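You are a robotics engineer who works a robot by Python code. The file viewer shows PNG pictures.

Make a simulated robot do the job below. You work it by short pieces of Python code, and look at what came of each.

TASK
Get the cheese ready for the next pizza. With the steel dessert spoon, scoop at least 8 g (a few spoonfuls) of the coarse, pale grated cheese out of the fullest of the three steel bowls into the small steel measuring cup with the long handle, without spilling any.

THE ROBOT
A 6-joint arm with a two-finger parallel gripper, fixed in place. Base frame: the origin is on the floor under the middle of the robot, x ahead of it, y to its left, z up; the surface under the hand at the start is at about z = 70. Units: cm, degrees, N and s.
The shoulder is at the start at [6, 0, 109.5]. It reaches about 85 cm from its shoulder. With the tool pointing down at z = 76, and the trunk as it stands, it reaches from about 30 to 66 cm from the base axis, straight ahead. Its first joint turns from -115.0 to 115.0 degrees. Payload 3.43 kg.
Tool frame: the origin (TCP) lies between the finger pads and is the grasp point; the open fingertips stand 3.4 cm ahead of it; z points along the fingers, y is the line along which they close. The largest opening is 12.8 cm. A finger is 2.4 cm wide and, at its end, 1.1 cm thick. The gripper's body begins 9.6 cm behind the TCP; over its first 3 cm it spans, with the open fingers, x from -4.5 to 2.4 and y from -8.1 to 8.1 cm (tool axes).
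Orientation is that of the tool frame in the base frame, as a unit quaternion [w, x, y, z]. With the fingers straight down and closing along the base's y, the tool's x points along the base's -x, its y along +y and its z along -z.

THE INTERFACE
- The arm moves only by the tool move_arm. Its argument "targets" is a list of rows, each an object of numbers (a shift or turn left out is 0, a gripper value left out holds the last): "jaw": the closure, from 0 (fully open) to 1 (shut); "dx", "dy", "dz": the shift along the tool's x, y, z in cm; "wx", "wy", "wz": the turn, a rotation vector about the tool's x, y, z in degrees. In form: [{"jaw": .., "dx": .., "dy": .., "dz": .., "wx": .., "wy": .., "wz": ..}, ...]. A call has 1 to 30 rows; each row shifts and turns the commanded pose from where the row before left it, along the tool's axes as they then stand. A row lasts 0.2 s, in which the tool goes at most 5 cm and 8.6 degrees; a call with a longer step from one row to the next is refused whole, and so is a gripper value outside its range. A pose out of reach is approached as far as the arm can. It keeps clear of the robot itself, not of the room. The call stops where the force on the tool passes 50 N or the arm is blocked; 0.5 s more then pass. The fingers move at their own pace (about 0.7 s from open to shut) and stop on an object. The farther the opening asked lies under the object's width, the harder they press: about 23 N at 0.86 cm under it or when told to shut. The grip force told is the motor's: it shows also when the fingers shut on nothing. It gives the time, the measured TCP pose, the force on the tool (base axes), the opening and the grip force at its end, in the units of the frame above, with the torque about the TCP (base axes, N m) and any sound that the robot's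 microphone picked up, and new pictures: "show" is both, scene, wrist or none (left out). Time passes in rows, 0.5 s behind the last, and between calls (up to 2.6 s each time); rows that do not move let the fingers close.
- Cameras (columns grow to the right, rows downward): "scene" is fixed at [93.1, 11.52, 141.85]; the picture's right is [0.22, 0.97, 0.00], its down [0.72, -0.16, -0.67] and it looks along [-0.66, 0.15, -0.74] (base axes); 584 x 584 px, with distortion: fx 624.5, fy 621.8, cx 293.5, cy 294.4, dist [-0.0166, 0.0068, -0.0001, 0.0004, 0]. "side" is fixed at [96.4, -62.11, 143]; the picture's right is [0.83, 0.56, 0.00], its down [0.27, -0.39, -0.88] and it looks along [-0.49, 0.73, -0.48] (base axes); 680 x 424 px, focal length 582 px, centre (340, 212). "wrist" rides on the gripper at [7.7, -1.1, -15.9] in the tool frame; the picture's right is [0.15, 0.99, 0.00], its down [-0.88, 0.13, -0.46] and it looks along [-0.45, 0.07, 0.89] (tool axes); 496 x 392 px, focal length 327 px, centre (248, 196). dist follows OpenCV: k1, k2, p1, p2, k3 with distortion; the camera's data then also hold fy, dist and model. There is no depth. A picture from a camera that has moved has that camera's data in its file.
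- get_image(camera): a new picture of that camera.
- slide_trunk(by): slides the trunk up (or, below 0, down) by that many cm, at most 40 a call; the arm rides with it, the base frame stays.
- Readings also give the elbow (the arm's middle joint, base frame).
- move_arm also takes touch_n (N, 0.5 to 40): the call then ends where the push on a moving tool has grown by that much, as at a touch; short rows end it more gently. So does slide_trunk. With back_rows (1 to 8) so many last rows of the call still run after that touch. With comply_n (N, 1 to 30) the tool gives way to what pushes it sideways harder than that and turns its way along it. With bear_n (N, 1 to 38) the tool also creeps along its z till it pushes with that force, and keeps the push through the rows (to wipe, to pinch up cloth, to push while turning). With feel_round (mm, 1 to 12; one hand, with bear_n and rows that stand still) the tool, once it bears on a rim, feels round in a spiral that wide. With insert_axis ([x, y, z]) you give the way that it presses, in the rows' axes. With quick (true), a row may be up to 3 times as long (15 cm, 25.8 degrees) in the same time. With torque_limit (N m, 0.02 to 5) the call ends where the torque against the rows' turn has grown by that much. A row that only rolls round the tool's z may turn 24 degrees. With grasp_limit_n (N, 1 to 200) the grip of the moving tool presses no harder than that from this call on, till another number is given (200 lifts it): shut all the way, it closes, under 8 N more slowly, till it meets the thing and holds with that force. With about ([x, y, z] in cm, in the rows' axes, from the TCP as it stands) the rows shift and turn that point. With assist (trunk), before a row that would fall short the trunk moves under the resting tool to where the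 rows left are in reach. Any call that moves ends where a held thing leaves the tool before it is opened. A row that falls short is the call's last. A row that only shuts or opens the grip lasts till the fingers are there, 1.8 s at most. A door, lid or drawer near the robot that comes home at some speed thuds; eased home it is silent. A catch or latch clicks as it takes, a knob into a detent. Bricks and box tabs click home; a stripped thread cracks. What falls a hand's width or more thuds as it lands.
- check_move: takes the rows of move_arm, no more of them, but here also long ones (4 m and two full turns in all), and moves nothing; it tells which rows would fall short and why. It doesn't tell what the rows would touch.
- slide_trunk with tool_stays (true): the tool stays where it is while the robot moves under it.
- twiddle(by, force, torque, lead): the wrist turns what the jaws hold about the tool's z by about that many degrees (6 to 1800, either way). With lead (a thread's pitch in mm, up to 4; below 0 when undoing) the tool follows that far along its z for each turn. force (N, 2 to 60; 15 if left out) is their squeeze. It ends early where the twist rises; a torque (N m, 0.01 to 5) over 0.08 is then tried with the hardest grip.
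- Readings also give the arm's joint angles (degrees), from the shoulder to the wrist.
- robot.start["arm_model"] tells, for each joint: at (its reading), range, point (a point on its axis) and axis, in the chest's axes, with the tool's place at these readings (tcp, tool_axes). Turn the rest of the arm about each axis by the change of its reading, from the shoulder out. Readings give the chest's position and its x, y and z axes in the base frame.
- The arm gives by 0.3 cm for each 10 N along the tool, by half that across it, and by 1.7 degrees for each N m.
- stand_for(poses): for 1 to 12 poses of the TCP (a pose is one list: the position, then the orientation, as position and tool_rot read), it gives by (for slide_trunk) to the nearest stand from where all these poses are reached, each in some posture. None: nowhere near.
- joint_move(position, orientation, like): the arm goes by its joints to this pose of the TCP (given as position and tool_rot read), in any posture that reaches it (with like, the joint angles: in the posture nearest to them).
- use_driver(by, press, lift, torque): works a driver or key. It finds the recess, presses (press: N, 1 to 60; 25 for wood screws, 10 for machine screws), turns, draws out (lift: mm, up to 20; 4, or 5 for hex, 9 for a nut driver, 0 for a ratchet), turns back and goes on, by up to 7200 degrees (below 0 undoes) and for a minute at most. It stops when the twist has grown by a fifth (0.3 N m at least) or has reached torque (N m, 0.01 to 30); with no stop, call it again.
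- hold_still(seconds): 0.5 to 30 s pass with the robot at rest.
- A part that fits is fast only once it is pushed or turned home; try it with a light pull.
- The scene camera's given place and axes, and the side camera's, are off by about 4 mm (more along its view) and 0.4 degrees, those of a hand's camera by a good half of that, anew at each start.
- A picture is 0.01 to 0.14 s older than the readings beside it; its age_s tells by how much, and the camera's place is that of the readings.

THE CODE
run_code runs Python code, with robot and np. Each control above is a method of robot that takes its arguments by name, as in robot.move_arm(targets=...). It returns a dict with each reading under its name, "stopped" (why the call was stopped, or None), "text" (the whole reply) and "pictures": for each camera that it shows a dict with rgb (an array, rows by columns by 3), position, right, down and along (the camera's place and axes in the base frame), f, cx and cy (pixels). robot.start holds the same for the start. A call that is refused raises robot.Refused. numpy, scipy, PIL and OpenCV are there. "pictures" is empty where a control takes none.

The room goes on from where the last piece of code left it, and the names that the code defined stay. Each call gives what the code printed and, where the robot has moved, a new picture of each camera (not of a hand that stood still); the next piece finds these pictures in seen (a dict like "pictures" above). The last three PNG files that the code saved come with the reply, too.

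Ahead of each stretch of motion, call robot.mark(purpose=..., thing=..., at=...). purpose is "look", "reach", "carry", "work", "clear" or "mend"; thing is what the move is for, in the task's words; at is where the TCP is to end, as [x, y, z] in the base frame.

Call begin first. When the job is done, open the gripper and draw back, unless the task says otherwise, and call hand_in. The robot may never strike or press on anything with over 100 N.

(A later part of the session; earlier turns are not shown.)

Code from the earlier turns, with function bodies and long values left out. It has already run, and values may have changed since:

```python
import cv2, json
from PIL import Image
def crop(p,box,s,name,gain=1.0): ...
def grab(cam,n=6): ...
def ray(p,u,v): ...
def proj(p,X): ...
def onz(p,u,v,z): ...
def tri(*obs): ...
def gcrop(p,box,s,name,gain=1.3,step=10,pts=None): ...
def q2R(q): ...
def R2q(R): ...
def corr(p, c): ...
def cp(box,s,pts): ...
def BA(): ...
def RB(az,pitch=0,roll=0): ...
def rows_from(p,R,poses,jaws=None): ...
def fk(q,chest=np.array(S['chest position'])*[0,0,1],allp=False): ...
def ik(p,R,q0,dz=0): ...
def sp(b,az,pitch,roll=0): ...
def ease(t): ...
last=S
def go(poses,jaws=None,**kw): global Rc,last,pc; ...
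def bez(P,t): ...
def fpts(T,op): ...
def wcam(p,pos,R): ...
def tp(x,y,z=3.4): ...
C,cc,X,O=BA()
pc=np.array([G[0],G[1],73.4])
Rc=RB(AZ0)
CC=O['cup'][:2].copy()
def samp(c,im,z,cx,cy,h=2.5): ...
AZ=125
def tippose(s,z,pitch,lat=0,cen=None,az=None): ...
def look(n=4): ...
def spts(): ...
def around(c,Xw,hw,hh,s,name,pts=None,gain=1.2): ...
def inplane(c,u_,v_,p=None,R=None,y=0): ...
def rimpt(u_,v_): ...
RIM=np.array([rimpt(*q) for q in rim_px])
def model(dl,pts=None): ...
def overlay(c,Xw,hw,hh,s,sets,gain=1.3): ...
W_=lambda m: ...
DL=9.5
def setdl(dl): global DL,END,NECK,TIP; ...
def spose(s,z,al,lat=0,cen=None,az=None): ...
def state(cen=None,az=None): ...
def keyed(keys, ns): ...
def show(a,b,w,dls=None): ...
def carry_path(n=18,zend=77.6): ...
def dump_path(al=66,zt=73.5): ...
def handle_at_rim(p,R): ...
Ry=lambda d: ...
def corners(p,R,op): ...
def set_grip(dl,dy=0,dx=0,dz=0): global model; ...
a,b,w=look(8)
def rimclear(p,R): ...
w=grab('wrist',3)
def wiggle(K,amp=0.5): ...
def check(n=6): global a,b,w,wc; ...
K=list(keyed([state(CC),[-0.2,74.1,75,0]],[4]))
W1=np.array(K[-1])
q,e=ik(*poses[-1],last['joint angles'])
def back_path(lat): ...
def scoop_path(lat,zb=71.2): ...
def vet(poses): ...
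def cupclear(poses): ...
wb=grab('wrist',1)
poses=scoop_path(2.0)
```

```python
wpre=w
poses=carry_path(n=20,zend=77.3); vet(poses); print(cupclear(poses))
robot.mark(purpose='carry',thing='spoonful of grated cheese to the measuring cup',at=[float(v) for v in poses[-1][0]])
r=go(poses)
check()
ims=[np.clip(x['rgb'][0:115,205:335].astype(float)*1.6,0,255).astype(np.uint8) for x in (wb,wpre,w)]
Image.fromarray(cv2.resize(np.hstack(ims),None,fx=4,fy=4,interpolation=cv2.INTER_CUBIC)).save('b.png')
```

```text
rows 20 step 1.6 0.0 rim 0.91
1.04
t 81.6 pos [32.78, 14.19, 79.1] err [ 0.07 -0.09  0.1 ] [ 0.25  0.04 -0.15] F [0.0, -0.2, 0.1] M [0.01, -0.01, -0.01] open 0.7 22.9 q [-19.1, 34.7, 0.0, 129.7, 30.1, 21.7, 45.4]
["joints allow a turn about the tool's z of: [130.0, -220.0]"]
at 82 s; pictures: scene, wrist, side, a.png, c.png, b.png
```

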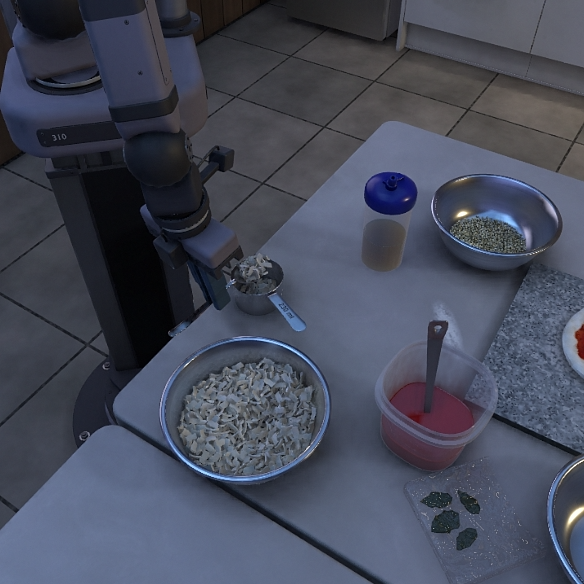

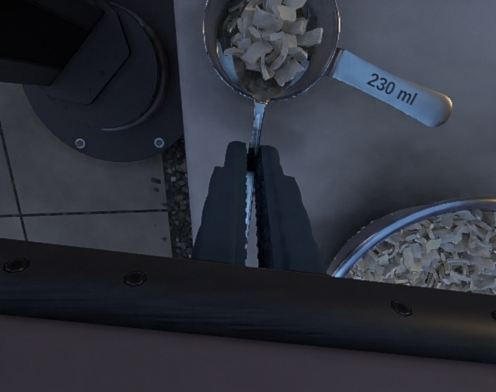

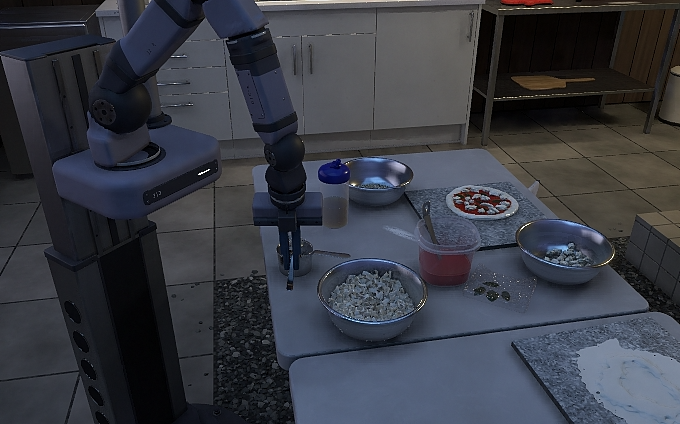

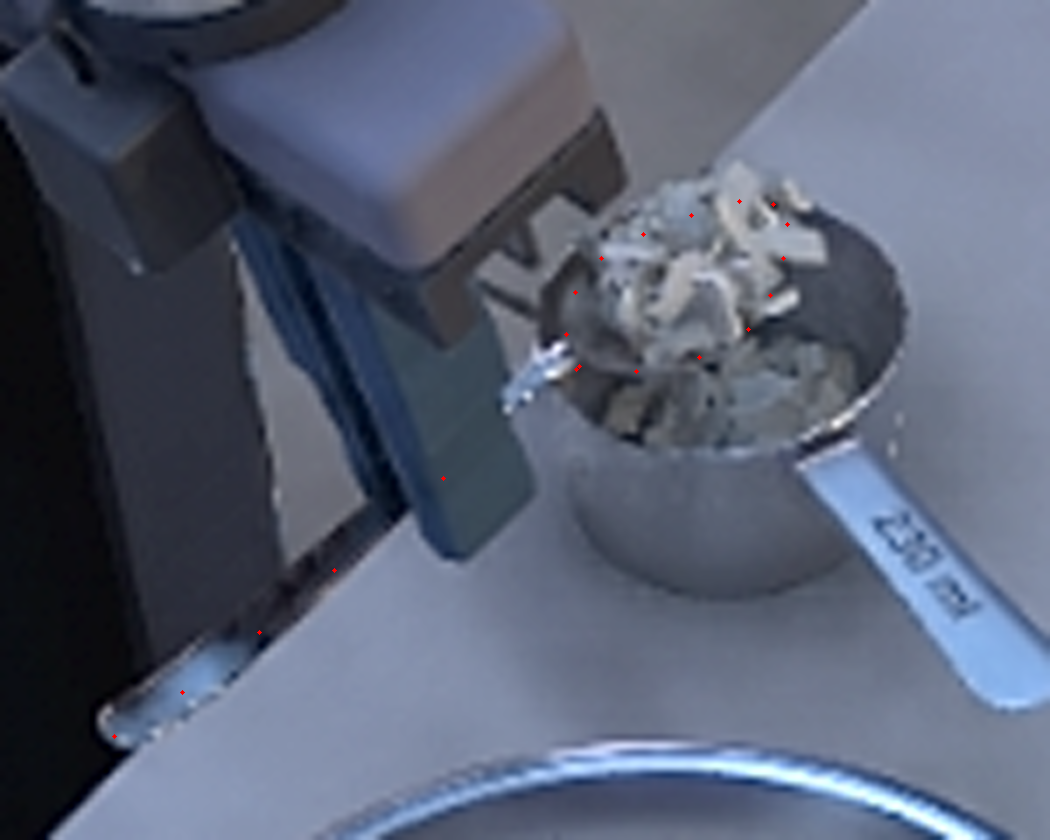

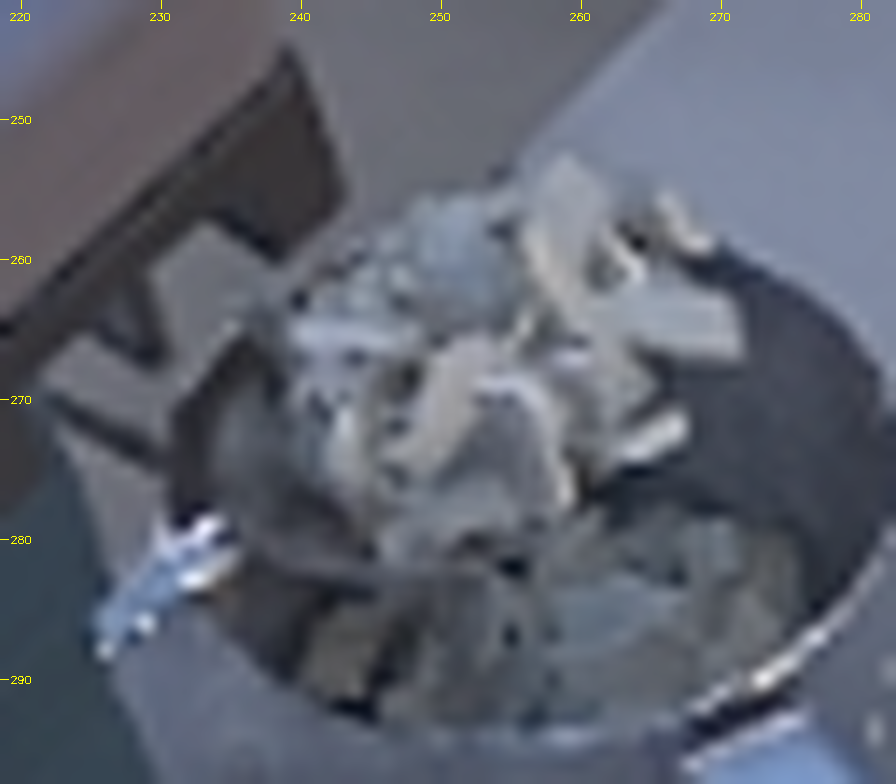

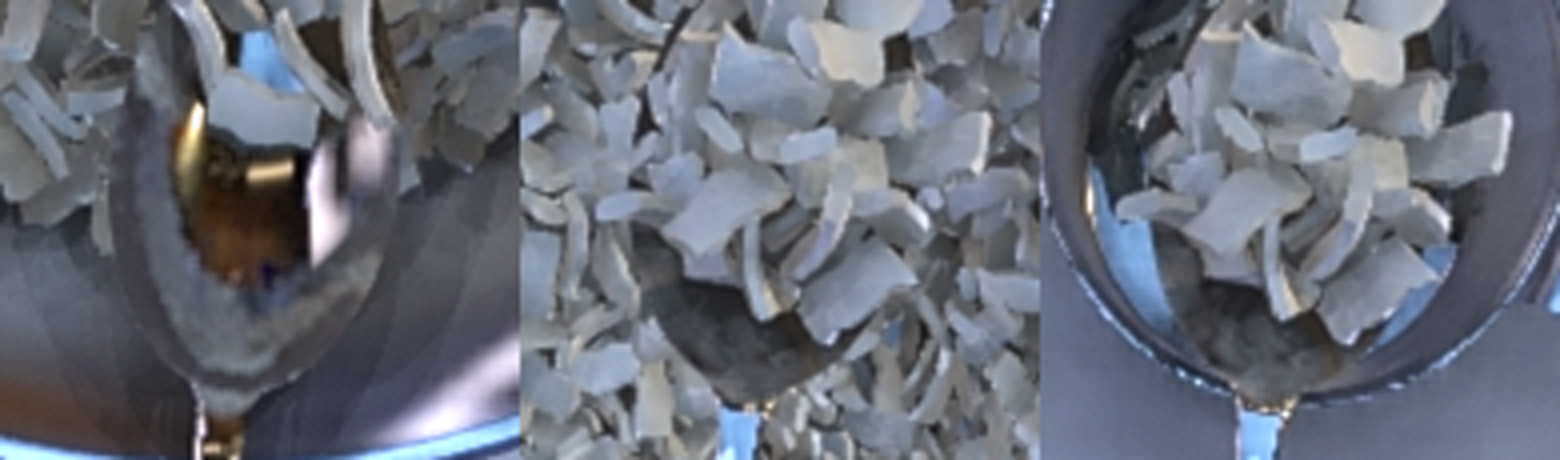

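```python
def dump_path(al=70,zt=73.8):
    K=keyed([state(CC),[1.3,75.5,20,0],[0.5,74.1,44,0],[-0.3,zt,al,0]],[5,4,6])
    return [spose(*k,cen=CC) for k in K]
poses=dump_path(); vet(poses); print(cupclear(poses))
robot.mark(purpose='work',thing='tip the grated cheese into the measuring cup',at=[float(v) for v in poses[-1][0]])
r=go(poses)
check()
around(b,np.r_[CC,73],40,30,13,'a.png')
around(a,np.r_[CC,73],50,45,10,'c.png')
```

```text
rows 15 step 0.8 6.3 rim 5.24
1.1
t 84.9 pos [28.83, 19.74, 83.95] err [ 0.02 -0.1   0.05] [ 0.17  0.13 -0.11] F [-0.3, 0.5, -0.7] M [0.0, 0.01, 0.02] open 0.69 22.8 q [-75.1, 56.0, 0.0, 105.8, -44.5, 75.0, 165.6]
["joints allow a turn about the tool's z of: [0.0, -330.0]"]
at 85 s; pictures: scene, wrist, side, b.png, a.png, c.png
```

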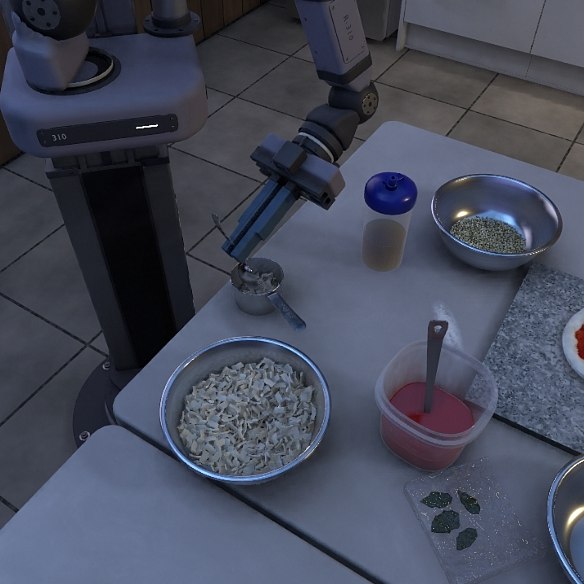

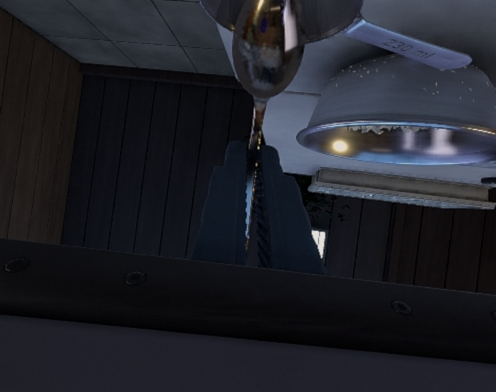

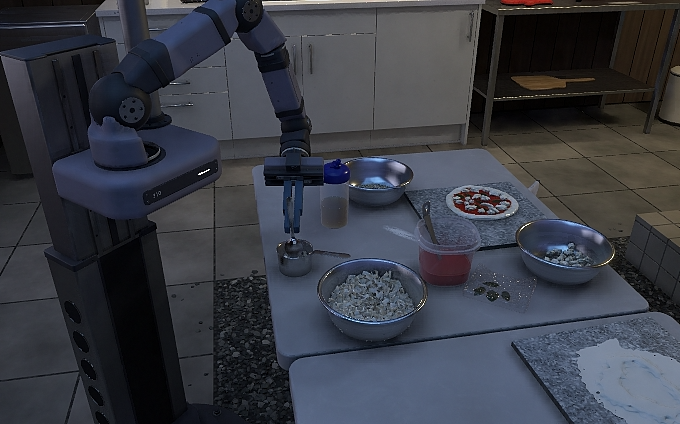

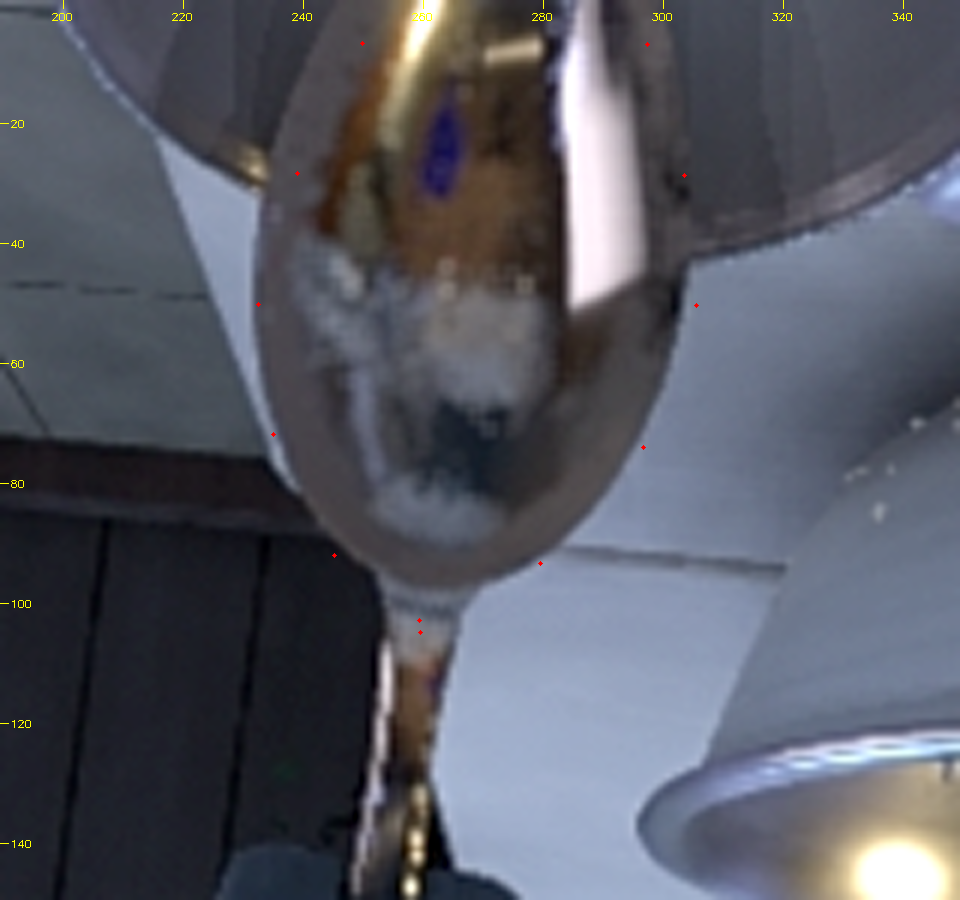

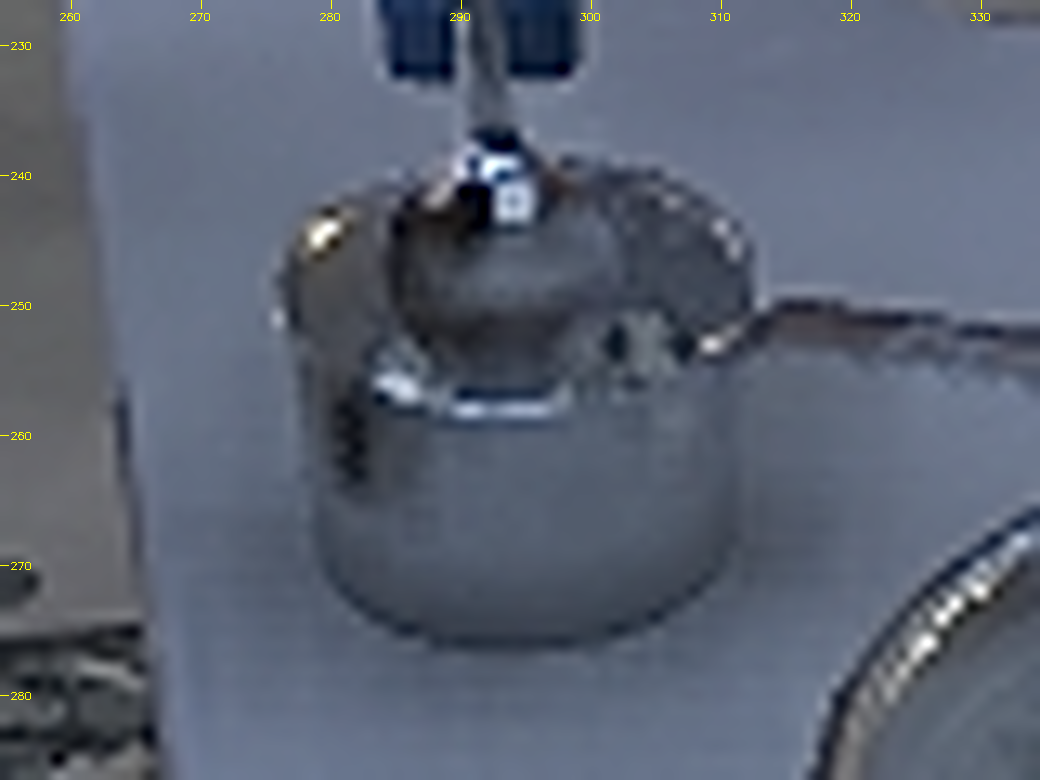

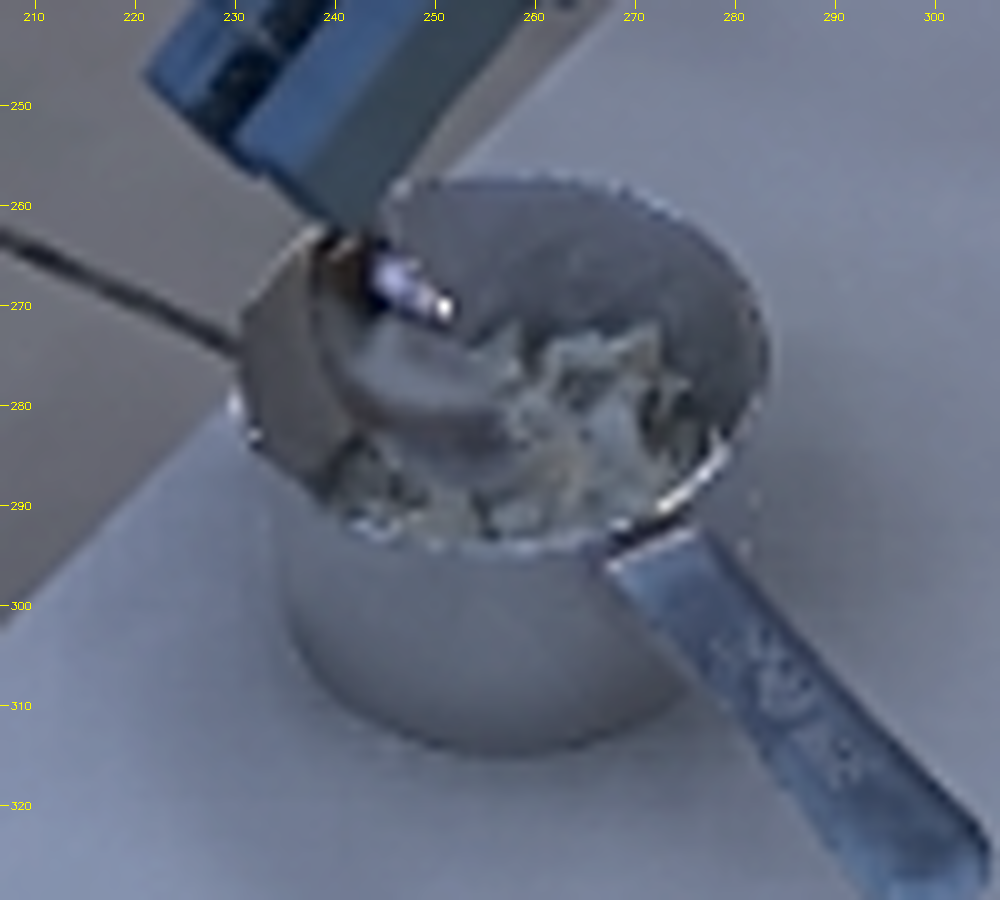

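```python
poses=back_path(-1.5); print('cup',cupclear(poses)); assert vet(poses)>0.6 and cupclear(poses)>0.6
robot.mark(purpose='carry',thing='steel dessert spoon back to the cheese bowl',at=[float(v) for v in poses[-1][0]])
r=go(poses)
poses=scoop_path(-1.5); assert vet(poses)>0.4
robot.mark(purpose='work',thing='scoop grated cheese with the spoon',at=[float(v) for v in poses[-1][0]])
r=go(poses)
check()
```

```text
cup 2.23
rows 20 step 3.2 4.5 rim 1.97
t 89.7 pos [54.5, 7.72, 83.04] err [-0.03 -0.02 -0.05] [-0.03 -0.06  0.13] F [0.1, -0.1, -0.1] M [-0.02, -0.05, 0.02] open 0.69 22.7 q [-26.3, 48.8, 0.0, 96.7, -56.5, 44.2, 126.6]
["joints allow a turn about the tool's z of: [40.0, -300.0]"]
rows 29 step 1.1 3.4 rim 0.6
t 96.0 pos [51.74, 10.32, 81.87] err [-0.11 -0.03 -0.03] [ 0.34 -0.02 -0.03] F [-0.3, 0.2, -0.7] M [0.0, 0.0, -0.04] open 0.69 22.6 q [-7.6, 50.7, 0.0, 84.5, 12.5, 50.9, 54.2]
["joints allow a turn about the tool's z of: [110.0, -220.0]"]
at 96 s; pictures: scene, wrist, side, a.png, b.png, c.png
```

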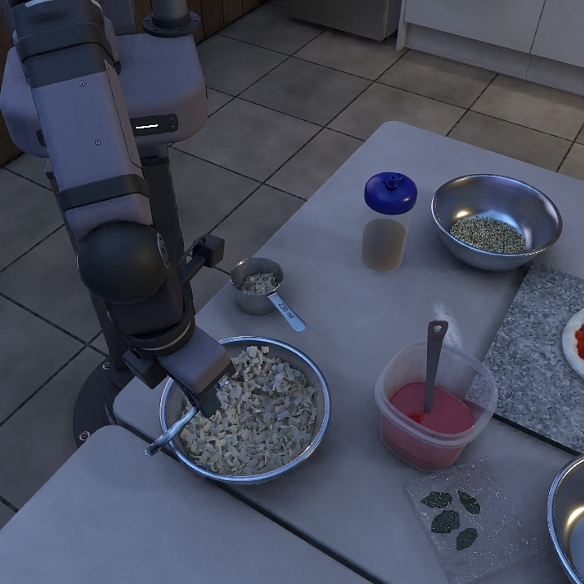

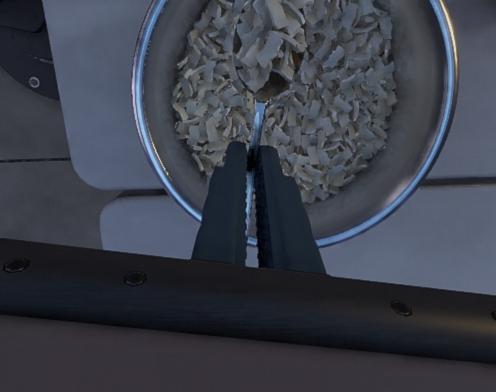

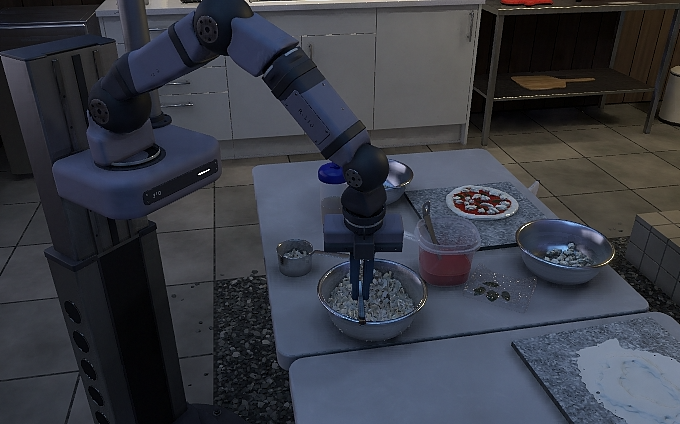

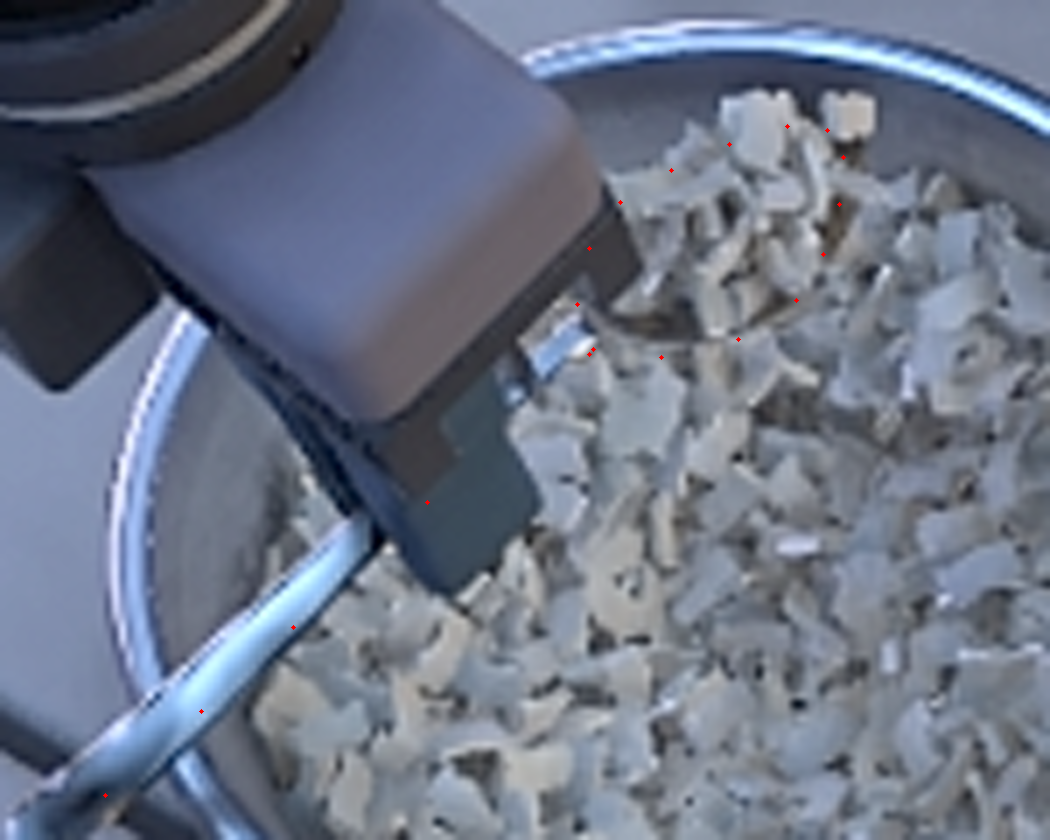

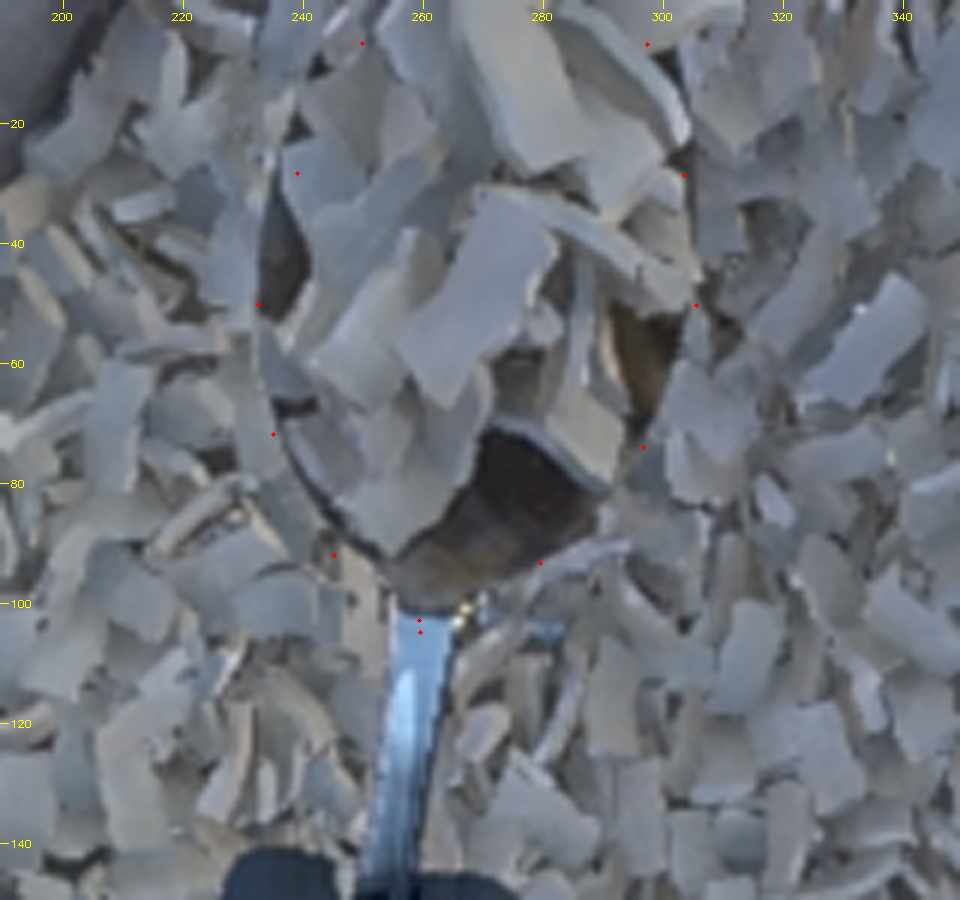

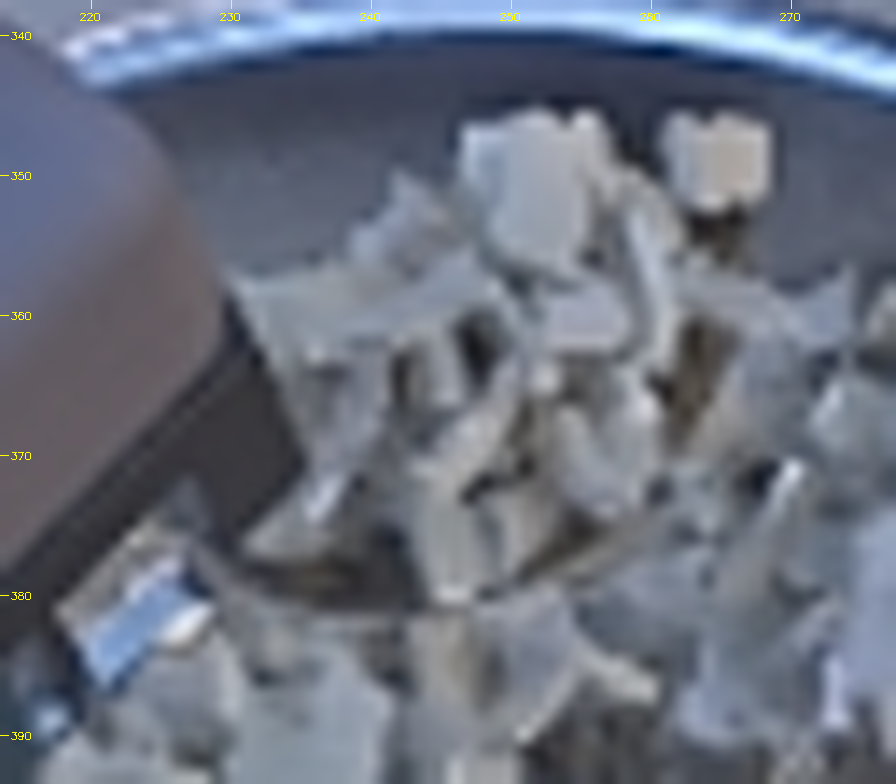

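```python
wpre=w
poses=carry_path(n=20,zend=77.3); vet(poses); print(cupclear(poses))
robot.mark(purpose='carry',thing='spoonful of grated cheese to the measuring cup',at=[float(v) for v in poses[-1][0]])
r=go(poses)
check()
ims=[np.clip(x['rgb'][0:115,195:345].astype(float)*1.6,0,255).astype(np.uint8) for x in (wpre,w)]
Image.fromarray(cv2.resize(np.hstack(ims),None,fx=4,fy=4,interpolation=cv2.INTER_CUBIC)).save('b.png')
```

```text
rows 20 step 1.6 0.0 rim 0.91
1.04
t 100.4 pos [32.65, 14.24, 79.02] err [-0.06 -0.04  0.02] [ 0.29 -0.12 -0.04] F [0.7, 0.6, -1.4] M [-0.04, 0.03, 0.0] open 0.7 23.1 q [-19.4, 34.6, 0.0, 129.8, 30.1, 21.4, 45.7]
["joints allow a turn about the tool's z of: [130.0, -220.0]"]
at 100 s; pictures: scene, wrist, side, a.png, c.png, b.png
```

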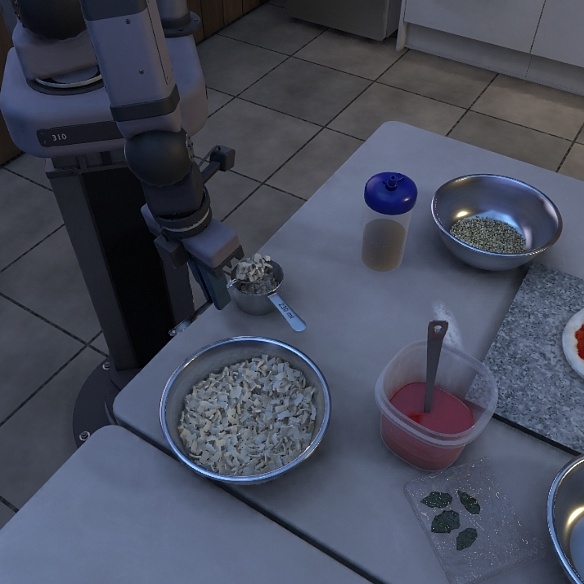

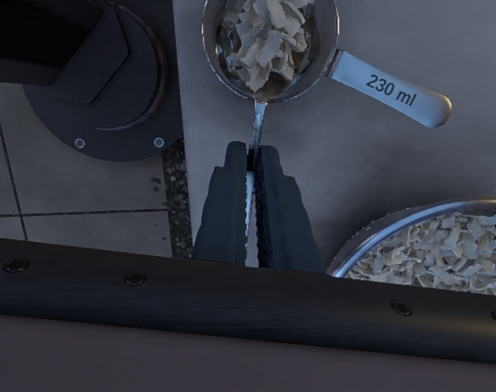

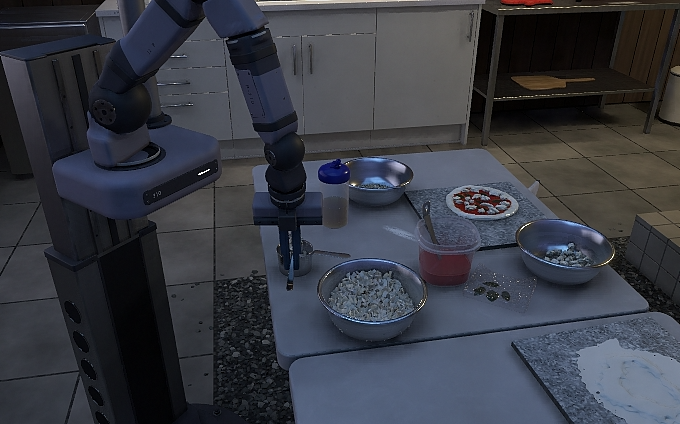

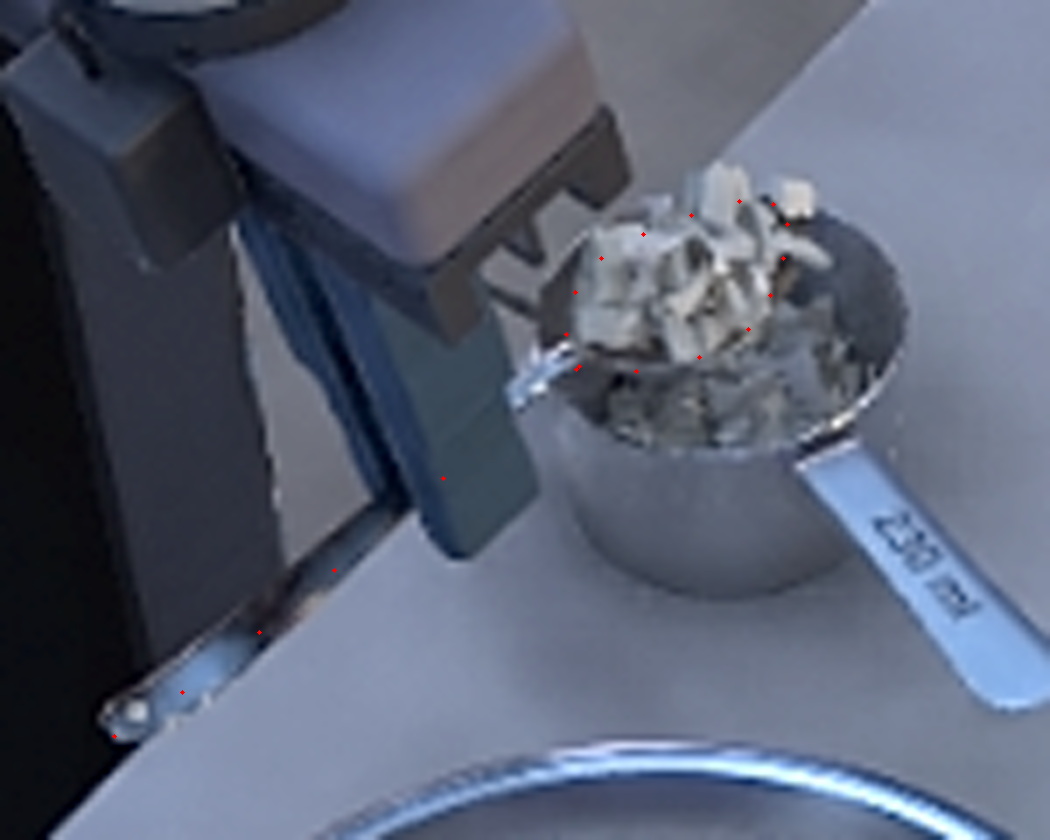

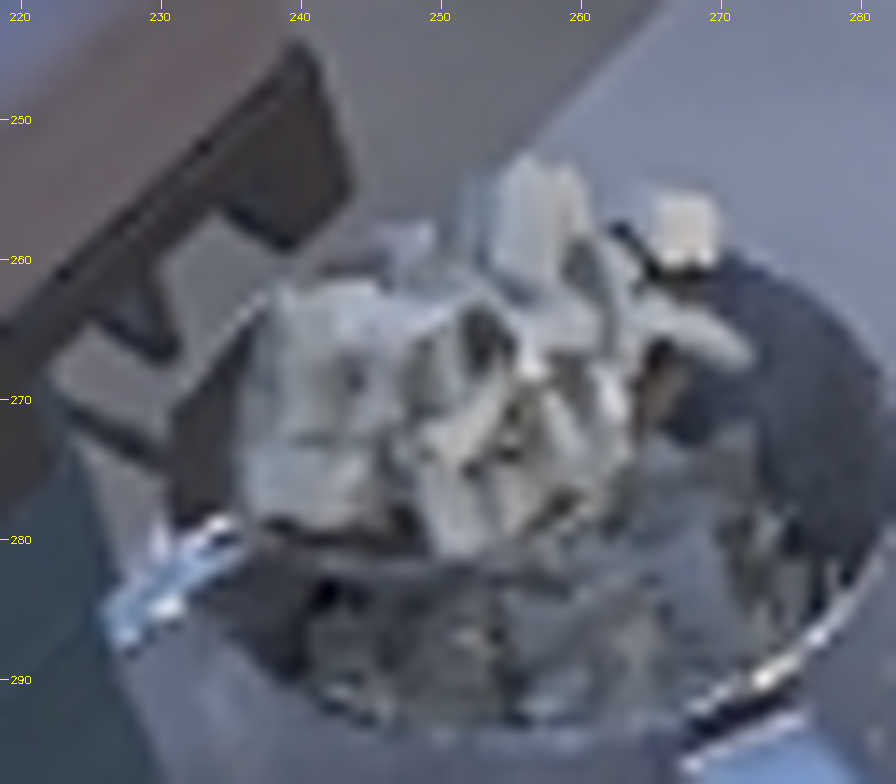

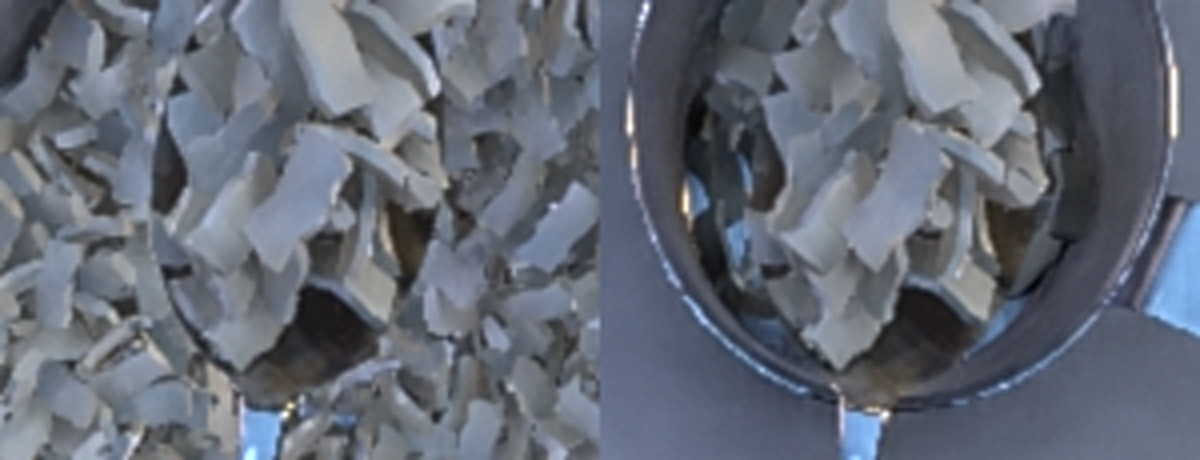

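```python
def dump_path(al=70,zt=74.2):
    K=keyed([state(CC),[1.1,75.7,20,0],[0.0,74.5,44,0],[-1.0,zt,al,0]],[5,4,6])
    return [spose(*k,cen=CC) for k in K]
poses=dump_path(); vet(poses); print(cupclear(poses)); assert cupclear(poses)>0.7
robot.mark(purpose='work',thing='tip the grated cheese into the measuring cup',at=[float(v) for v in poses[-1][0]])
r=go(poses)
check()
around(b,np.r_[CC,73],40,30,13,'a.png')
around(a,np.r_[CC,73],50,45,10,'c.png')
```

```text
rows 15 step 0.8 6.3 rim 5.25
1.13
t 103.9 pos [29.16, 19.25, 84.42] err [-0.05 -0.02  0.12] [-0.02 -0.14  0.07] F [-0.4, -0.3, -1.3] M [0.06, -0.01, 0.01] open 0.69 22.7 q [-74.6, 55.3, 0.0, 107.0, -45.3, 75.0, 166.0]
["joints allow a turn about the tool's z of: [0.0, -330.0]"]
at 104 s; pictures: scene, wrist, side, b.png, a.png, c.png
```

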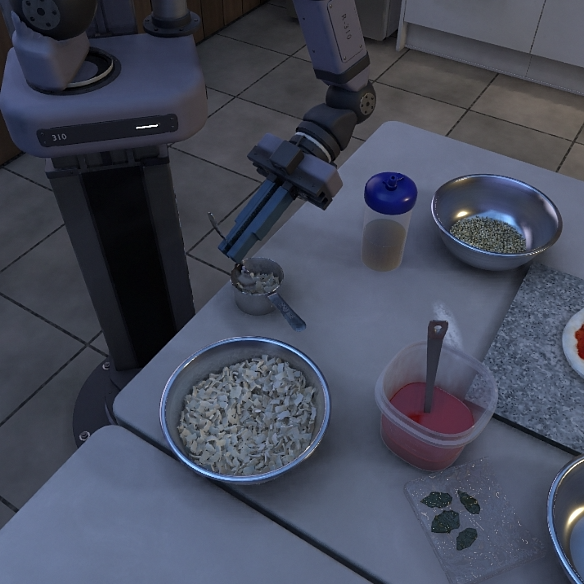

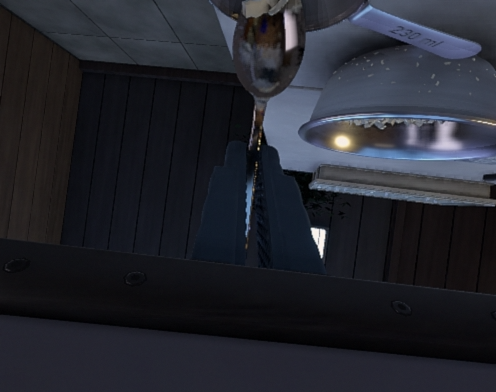

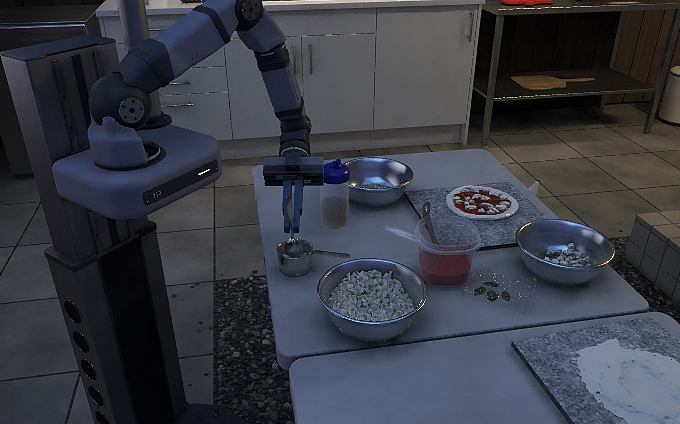

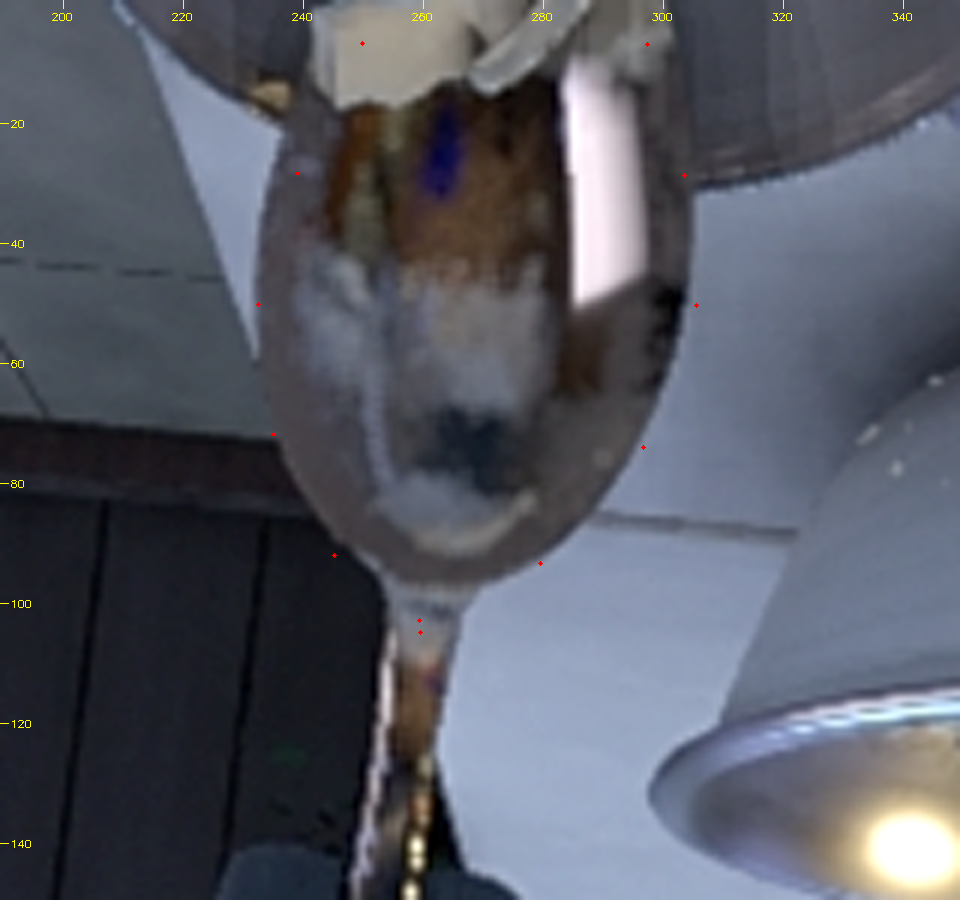

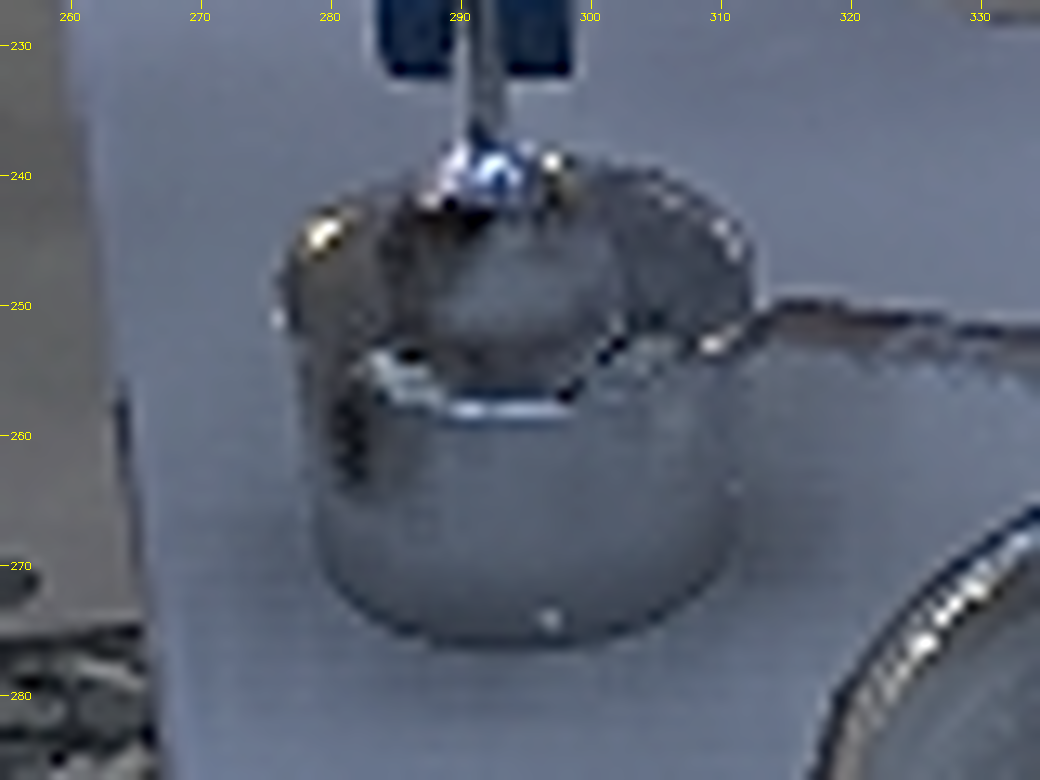

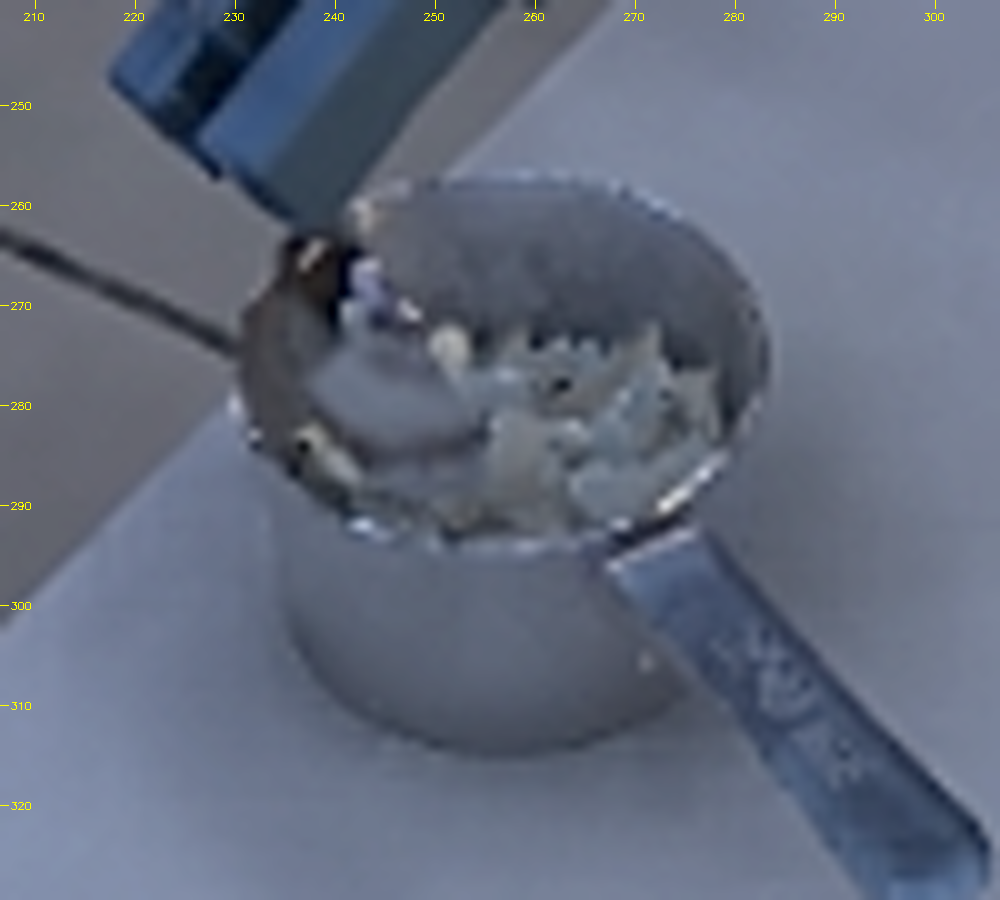

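```python
K=list(keyed([state(CC),[-0.7,75.0,80,0]],[4]))
W1=np.array(K[-1])
for dz_,ds_ in ((-1.0,0.35),(0.5,-0.35),(-1.0,0.35),(0.5,-0.35),(0.3,0)): K.append(W1+[ds_,dz_,0,0])
poses=[spose(*k,cen=CC) for k in K]
q,e=ik(*poses[-3],last['joint angles']); print(q.round(0),(poses[-3][0]+poses[-3][1]@[7.7,-1.1,-15.9]).round(1),cupclear(poses))
# clearance of hand body, camera and wrist to the oil bottle
def bottleclear(poses):
    pts=[[x,y,z] for x in(-2.5,2.5) for y in(-7,-3,0,3,7) for z in(-9.6,-12,-14.8)]+[[x,y,z] for x in(6,10.5) for y in(-3.3,1.2) for z in(-15,-19)]+[[4.5*np.cos(t),4.5*np.sin(t),z] for t in np.arange(0,6.28,.5) for z in(-16,-20,-25,-29)]
    m=99
    for p,R in poses:
        Wp=p+np.array(pts)@R.T; rr=np.linalg.norm(Wp[:,:2]-[23.7,42.4],axis=1)
        m=min(m,np.hypot(np.maximum(rr-3.8,0),np.maximum(Wp[:,2]-86.5,0)).min(),np.linalg.norm(Wp-X['noz'],axis=1).min()-0.6)
    return round(float(m),2)
print('bottle',bottleclear(poses),bottleclear([(pc,Rc)]))
assert q[6]<169 and bottleclear(poses)>1.5
r=go(poses)
check()
around(b,np.r_[CC,74],40,30,13,'a.png')
around(a,np.r_[CC,74],50,45,10,'c.png')
```

```text
[-79.  65.   0.  96. -44.  87. 166.] [16.9 34.9 81.5] 1.8
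bottle 1.32 3.76
Traceback (most recent call last):
  File "code41", line 16, in <module>
    assert q[6]<169 and bottleclear(poses)>1.5
           ^^^^^^^^^^^^^^^^^^^^^^^^^^^^^^^^^^^
AssertionError
at 104 s; pictures: none, as the robot has not moved
```

```python
K=list(keyed([state(CC)+[AZ],[-0.7,75.0,79,0,AZ+6]],[4]))
W1=np.array(K[-1])
for dz_,ds_ in ((-1.0,0.35),(0.5,-0.35),(-1.0,0.35),(0.5,-0.35),(0.3,0)): K.append(W1+[ds_,dz_,0,0,0])
poses=[spose(*k[:4],cen=CC,az=k[4]) for k in K]
q,e=ik(*poses[-3],last['joint angles']); print(q.round(0),cupclear(poses),'bottle',bottleclear(poses))
t=robot.check_move(targets=rows_from(pc,Rc,poses))['text']; print(t)
assert q[6]<169.5 and bottleclear(poses)>2.2 and 'every row' in t
r=go(poses)
check()
around(b,np.r_[CC,74],40,30,13,'a.png')
around(a,np.r_[CC,74],50,45,10,'c.png')
```

```text
[-81.  62.   0. 102. -47.  82. 168.] 1.8 bottle 1.71
every row is in reach
Traceback (most recent call last):
  File "code42", line 8, in <module>
    assert q[6]<169.5 and bottleclear(poses)>2.2 and 'every row' in t
           ^^^^^^^^^^^^^^^^^^^^^^^^^^^^^^^^^^^^^^^^^^^^^^^^^^^^^^^^^^
AssertionError
at 104 s; pictures: scene, wrist, side
```

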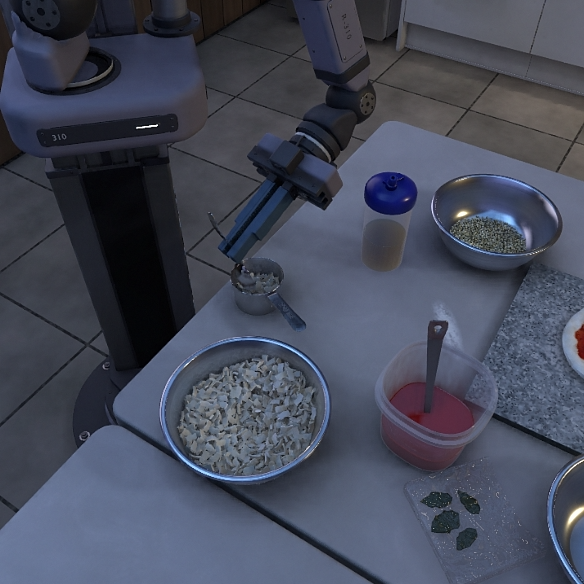

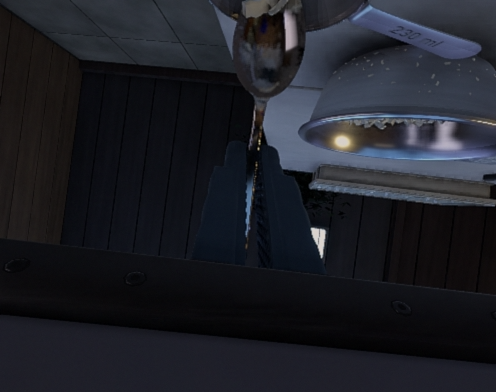

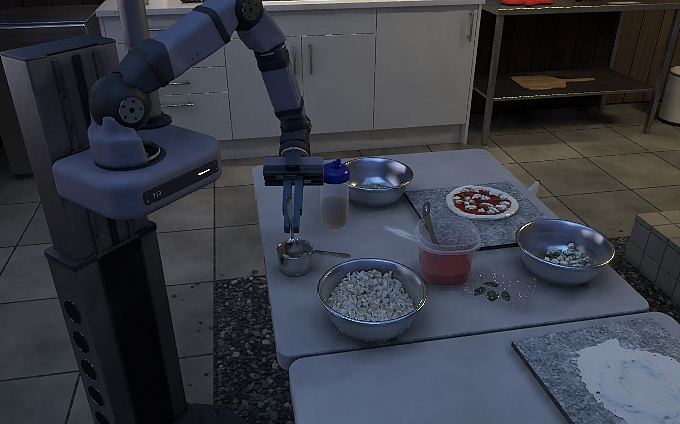

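```python
K=list(keyed([state(CC)+[AZ],[-1.0,75.2,75,-0.2,AZ+4]],[3]))
W1=np.array(K[-1])
for dz_,ds_ in ((-1.0,-0.35),(0.5,0.35),(-1.0,-0.35),(0.5,0.35),(0.3,0)): K.append(W1+[ds_,dz_,0,0,0])
poses=[spose(*k[:4],cen=CC,az=k[4]) for k in K]
q,e=ik(*poses[-3],last['joint angles']); print(q.round(0),cupclear(poses),'bottle',bottleclear(poses))
assert q[6]<169.5 and bottleclear(poses)>2.2
r=go(poses)
check()
around(b,np.r_[CC,74],40,30,13,'a.png')
around(a,np.r_[CC,74],50,45,10,'c.png')
```

```text
[-78.  58.   0. 106. -48.  78. 168.] 1.46 bottle 3.47
t 105.8 pos [28.69, 19.92, 85.71] err [0.07 0.   0.05] [ 0.25  0.01 -0.02] F [0.3, 0.4, 0.0] M [0.01, 0.02, 0.0] open 0.69 23.0 q [-78.1, 56.3, 0.0, 106.6, -46.9, 79.2, 166.6]
["joints allow a turn about the tool's z of: [0.0, -330.0]"]
at 106 s; pictures: scene, wrist, side, b.png, a.png, c.png
```

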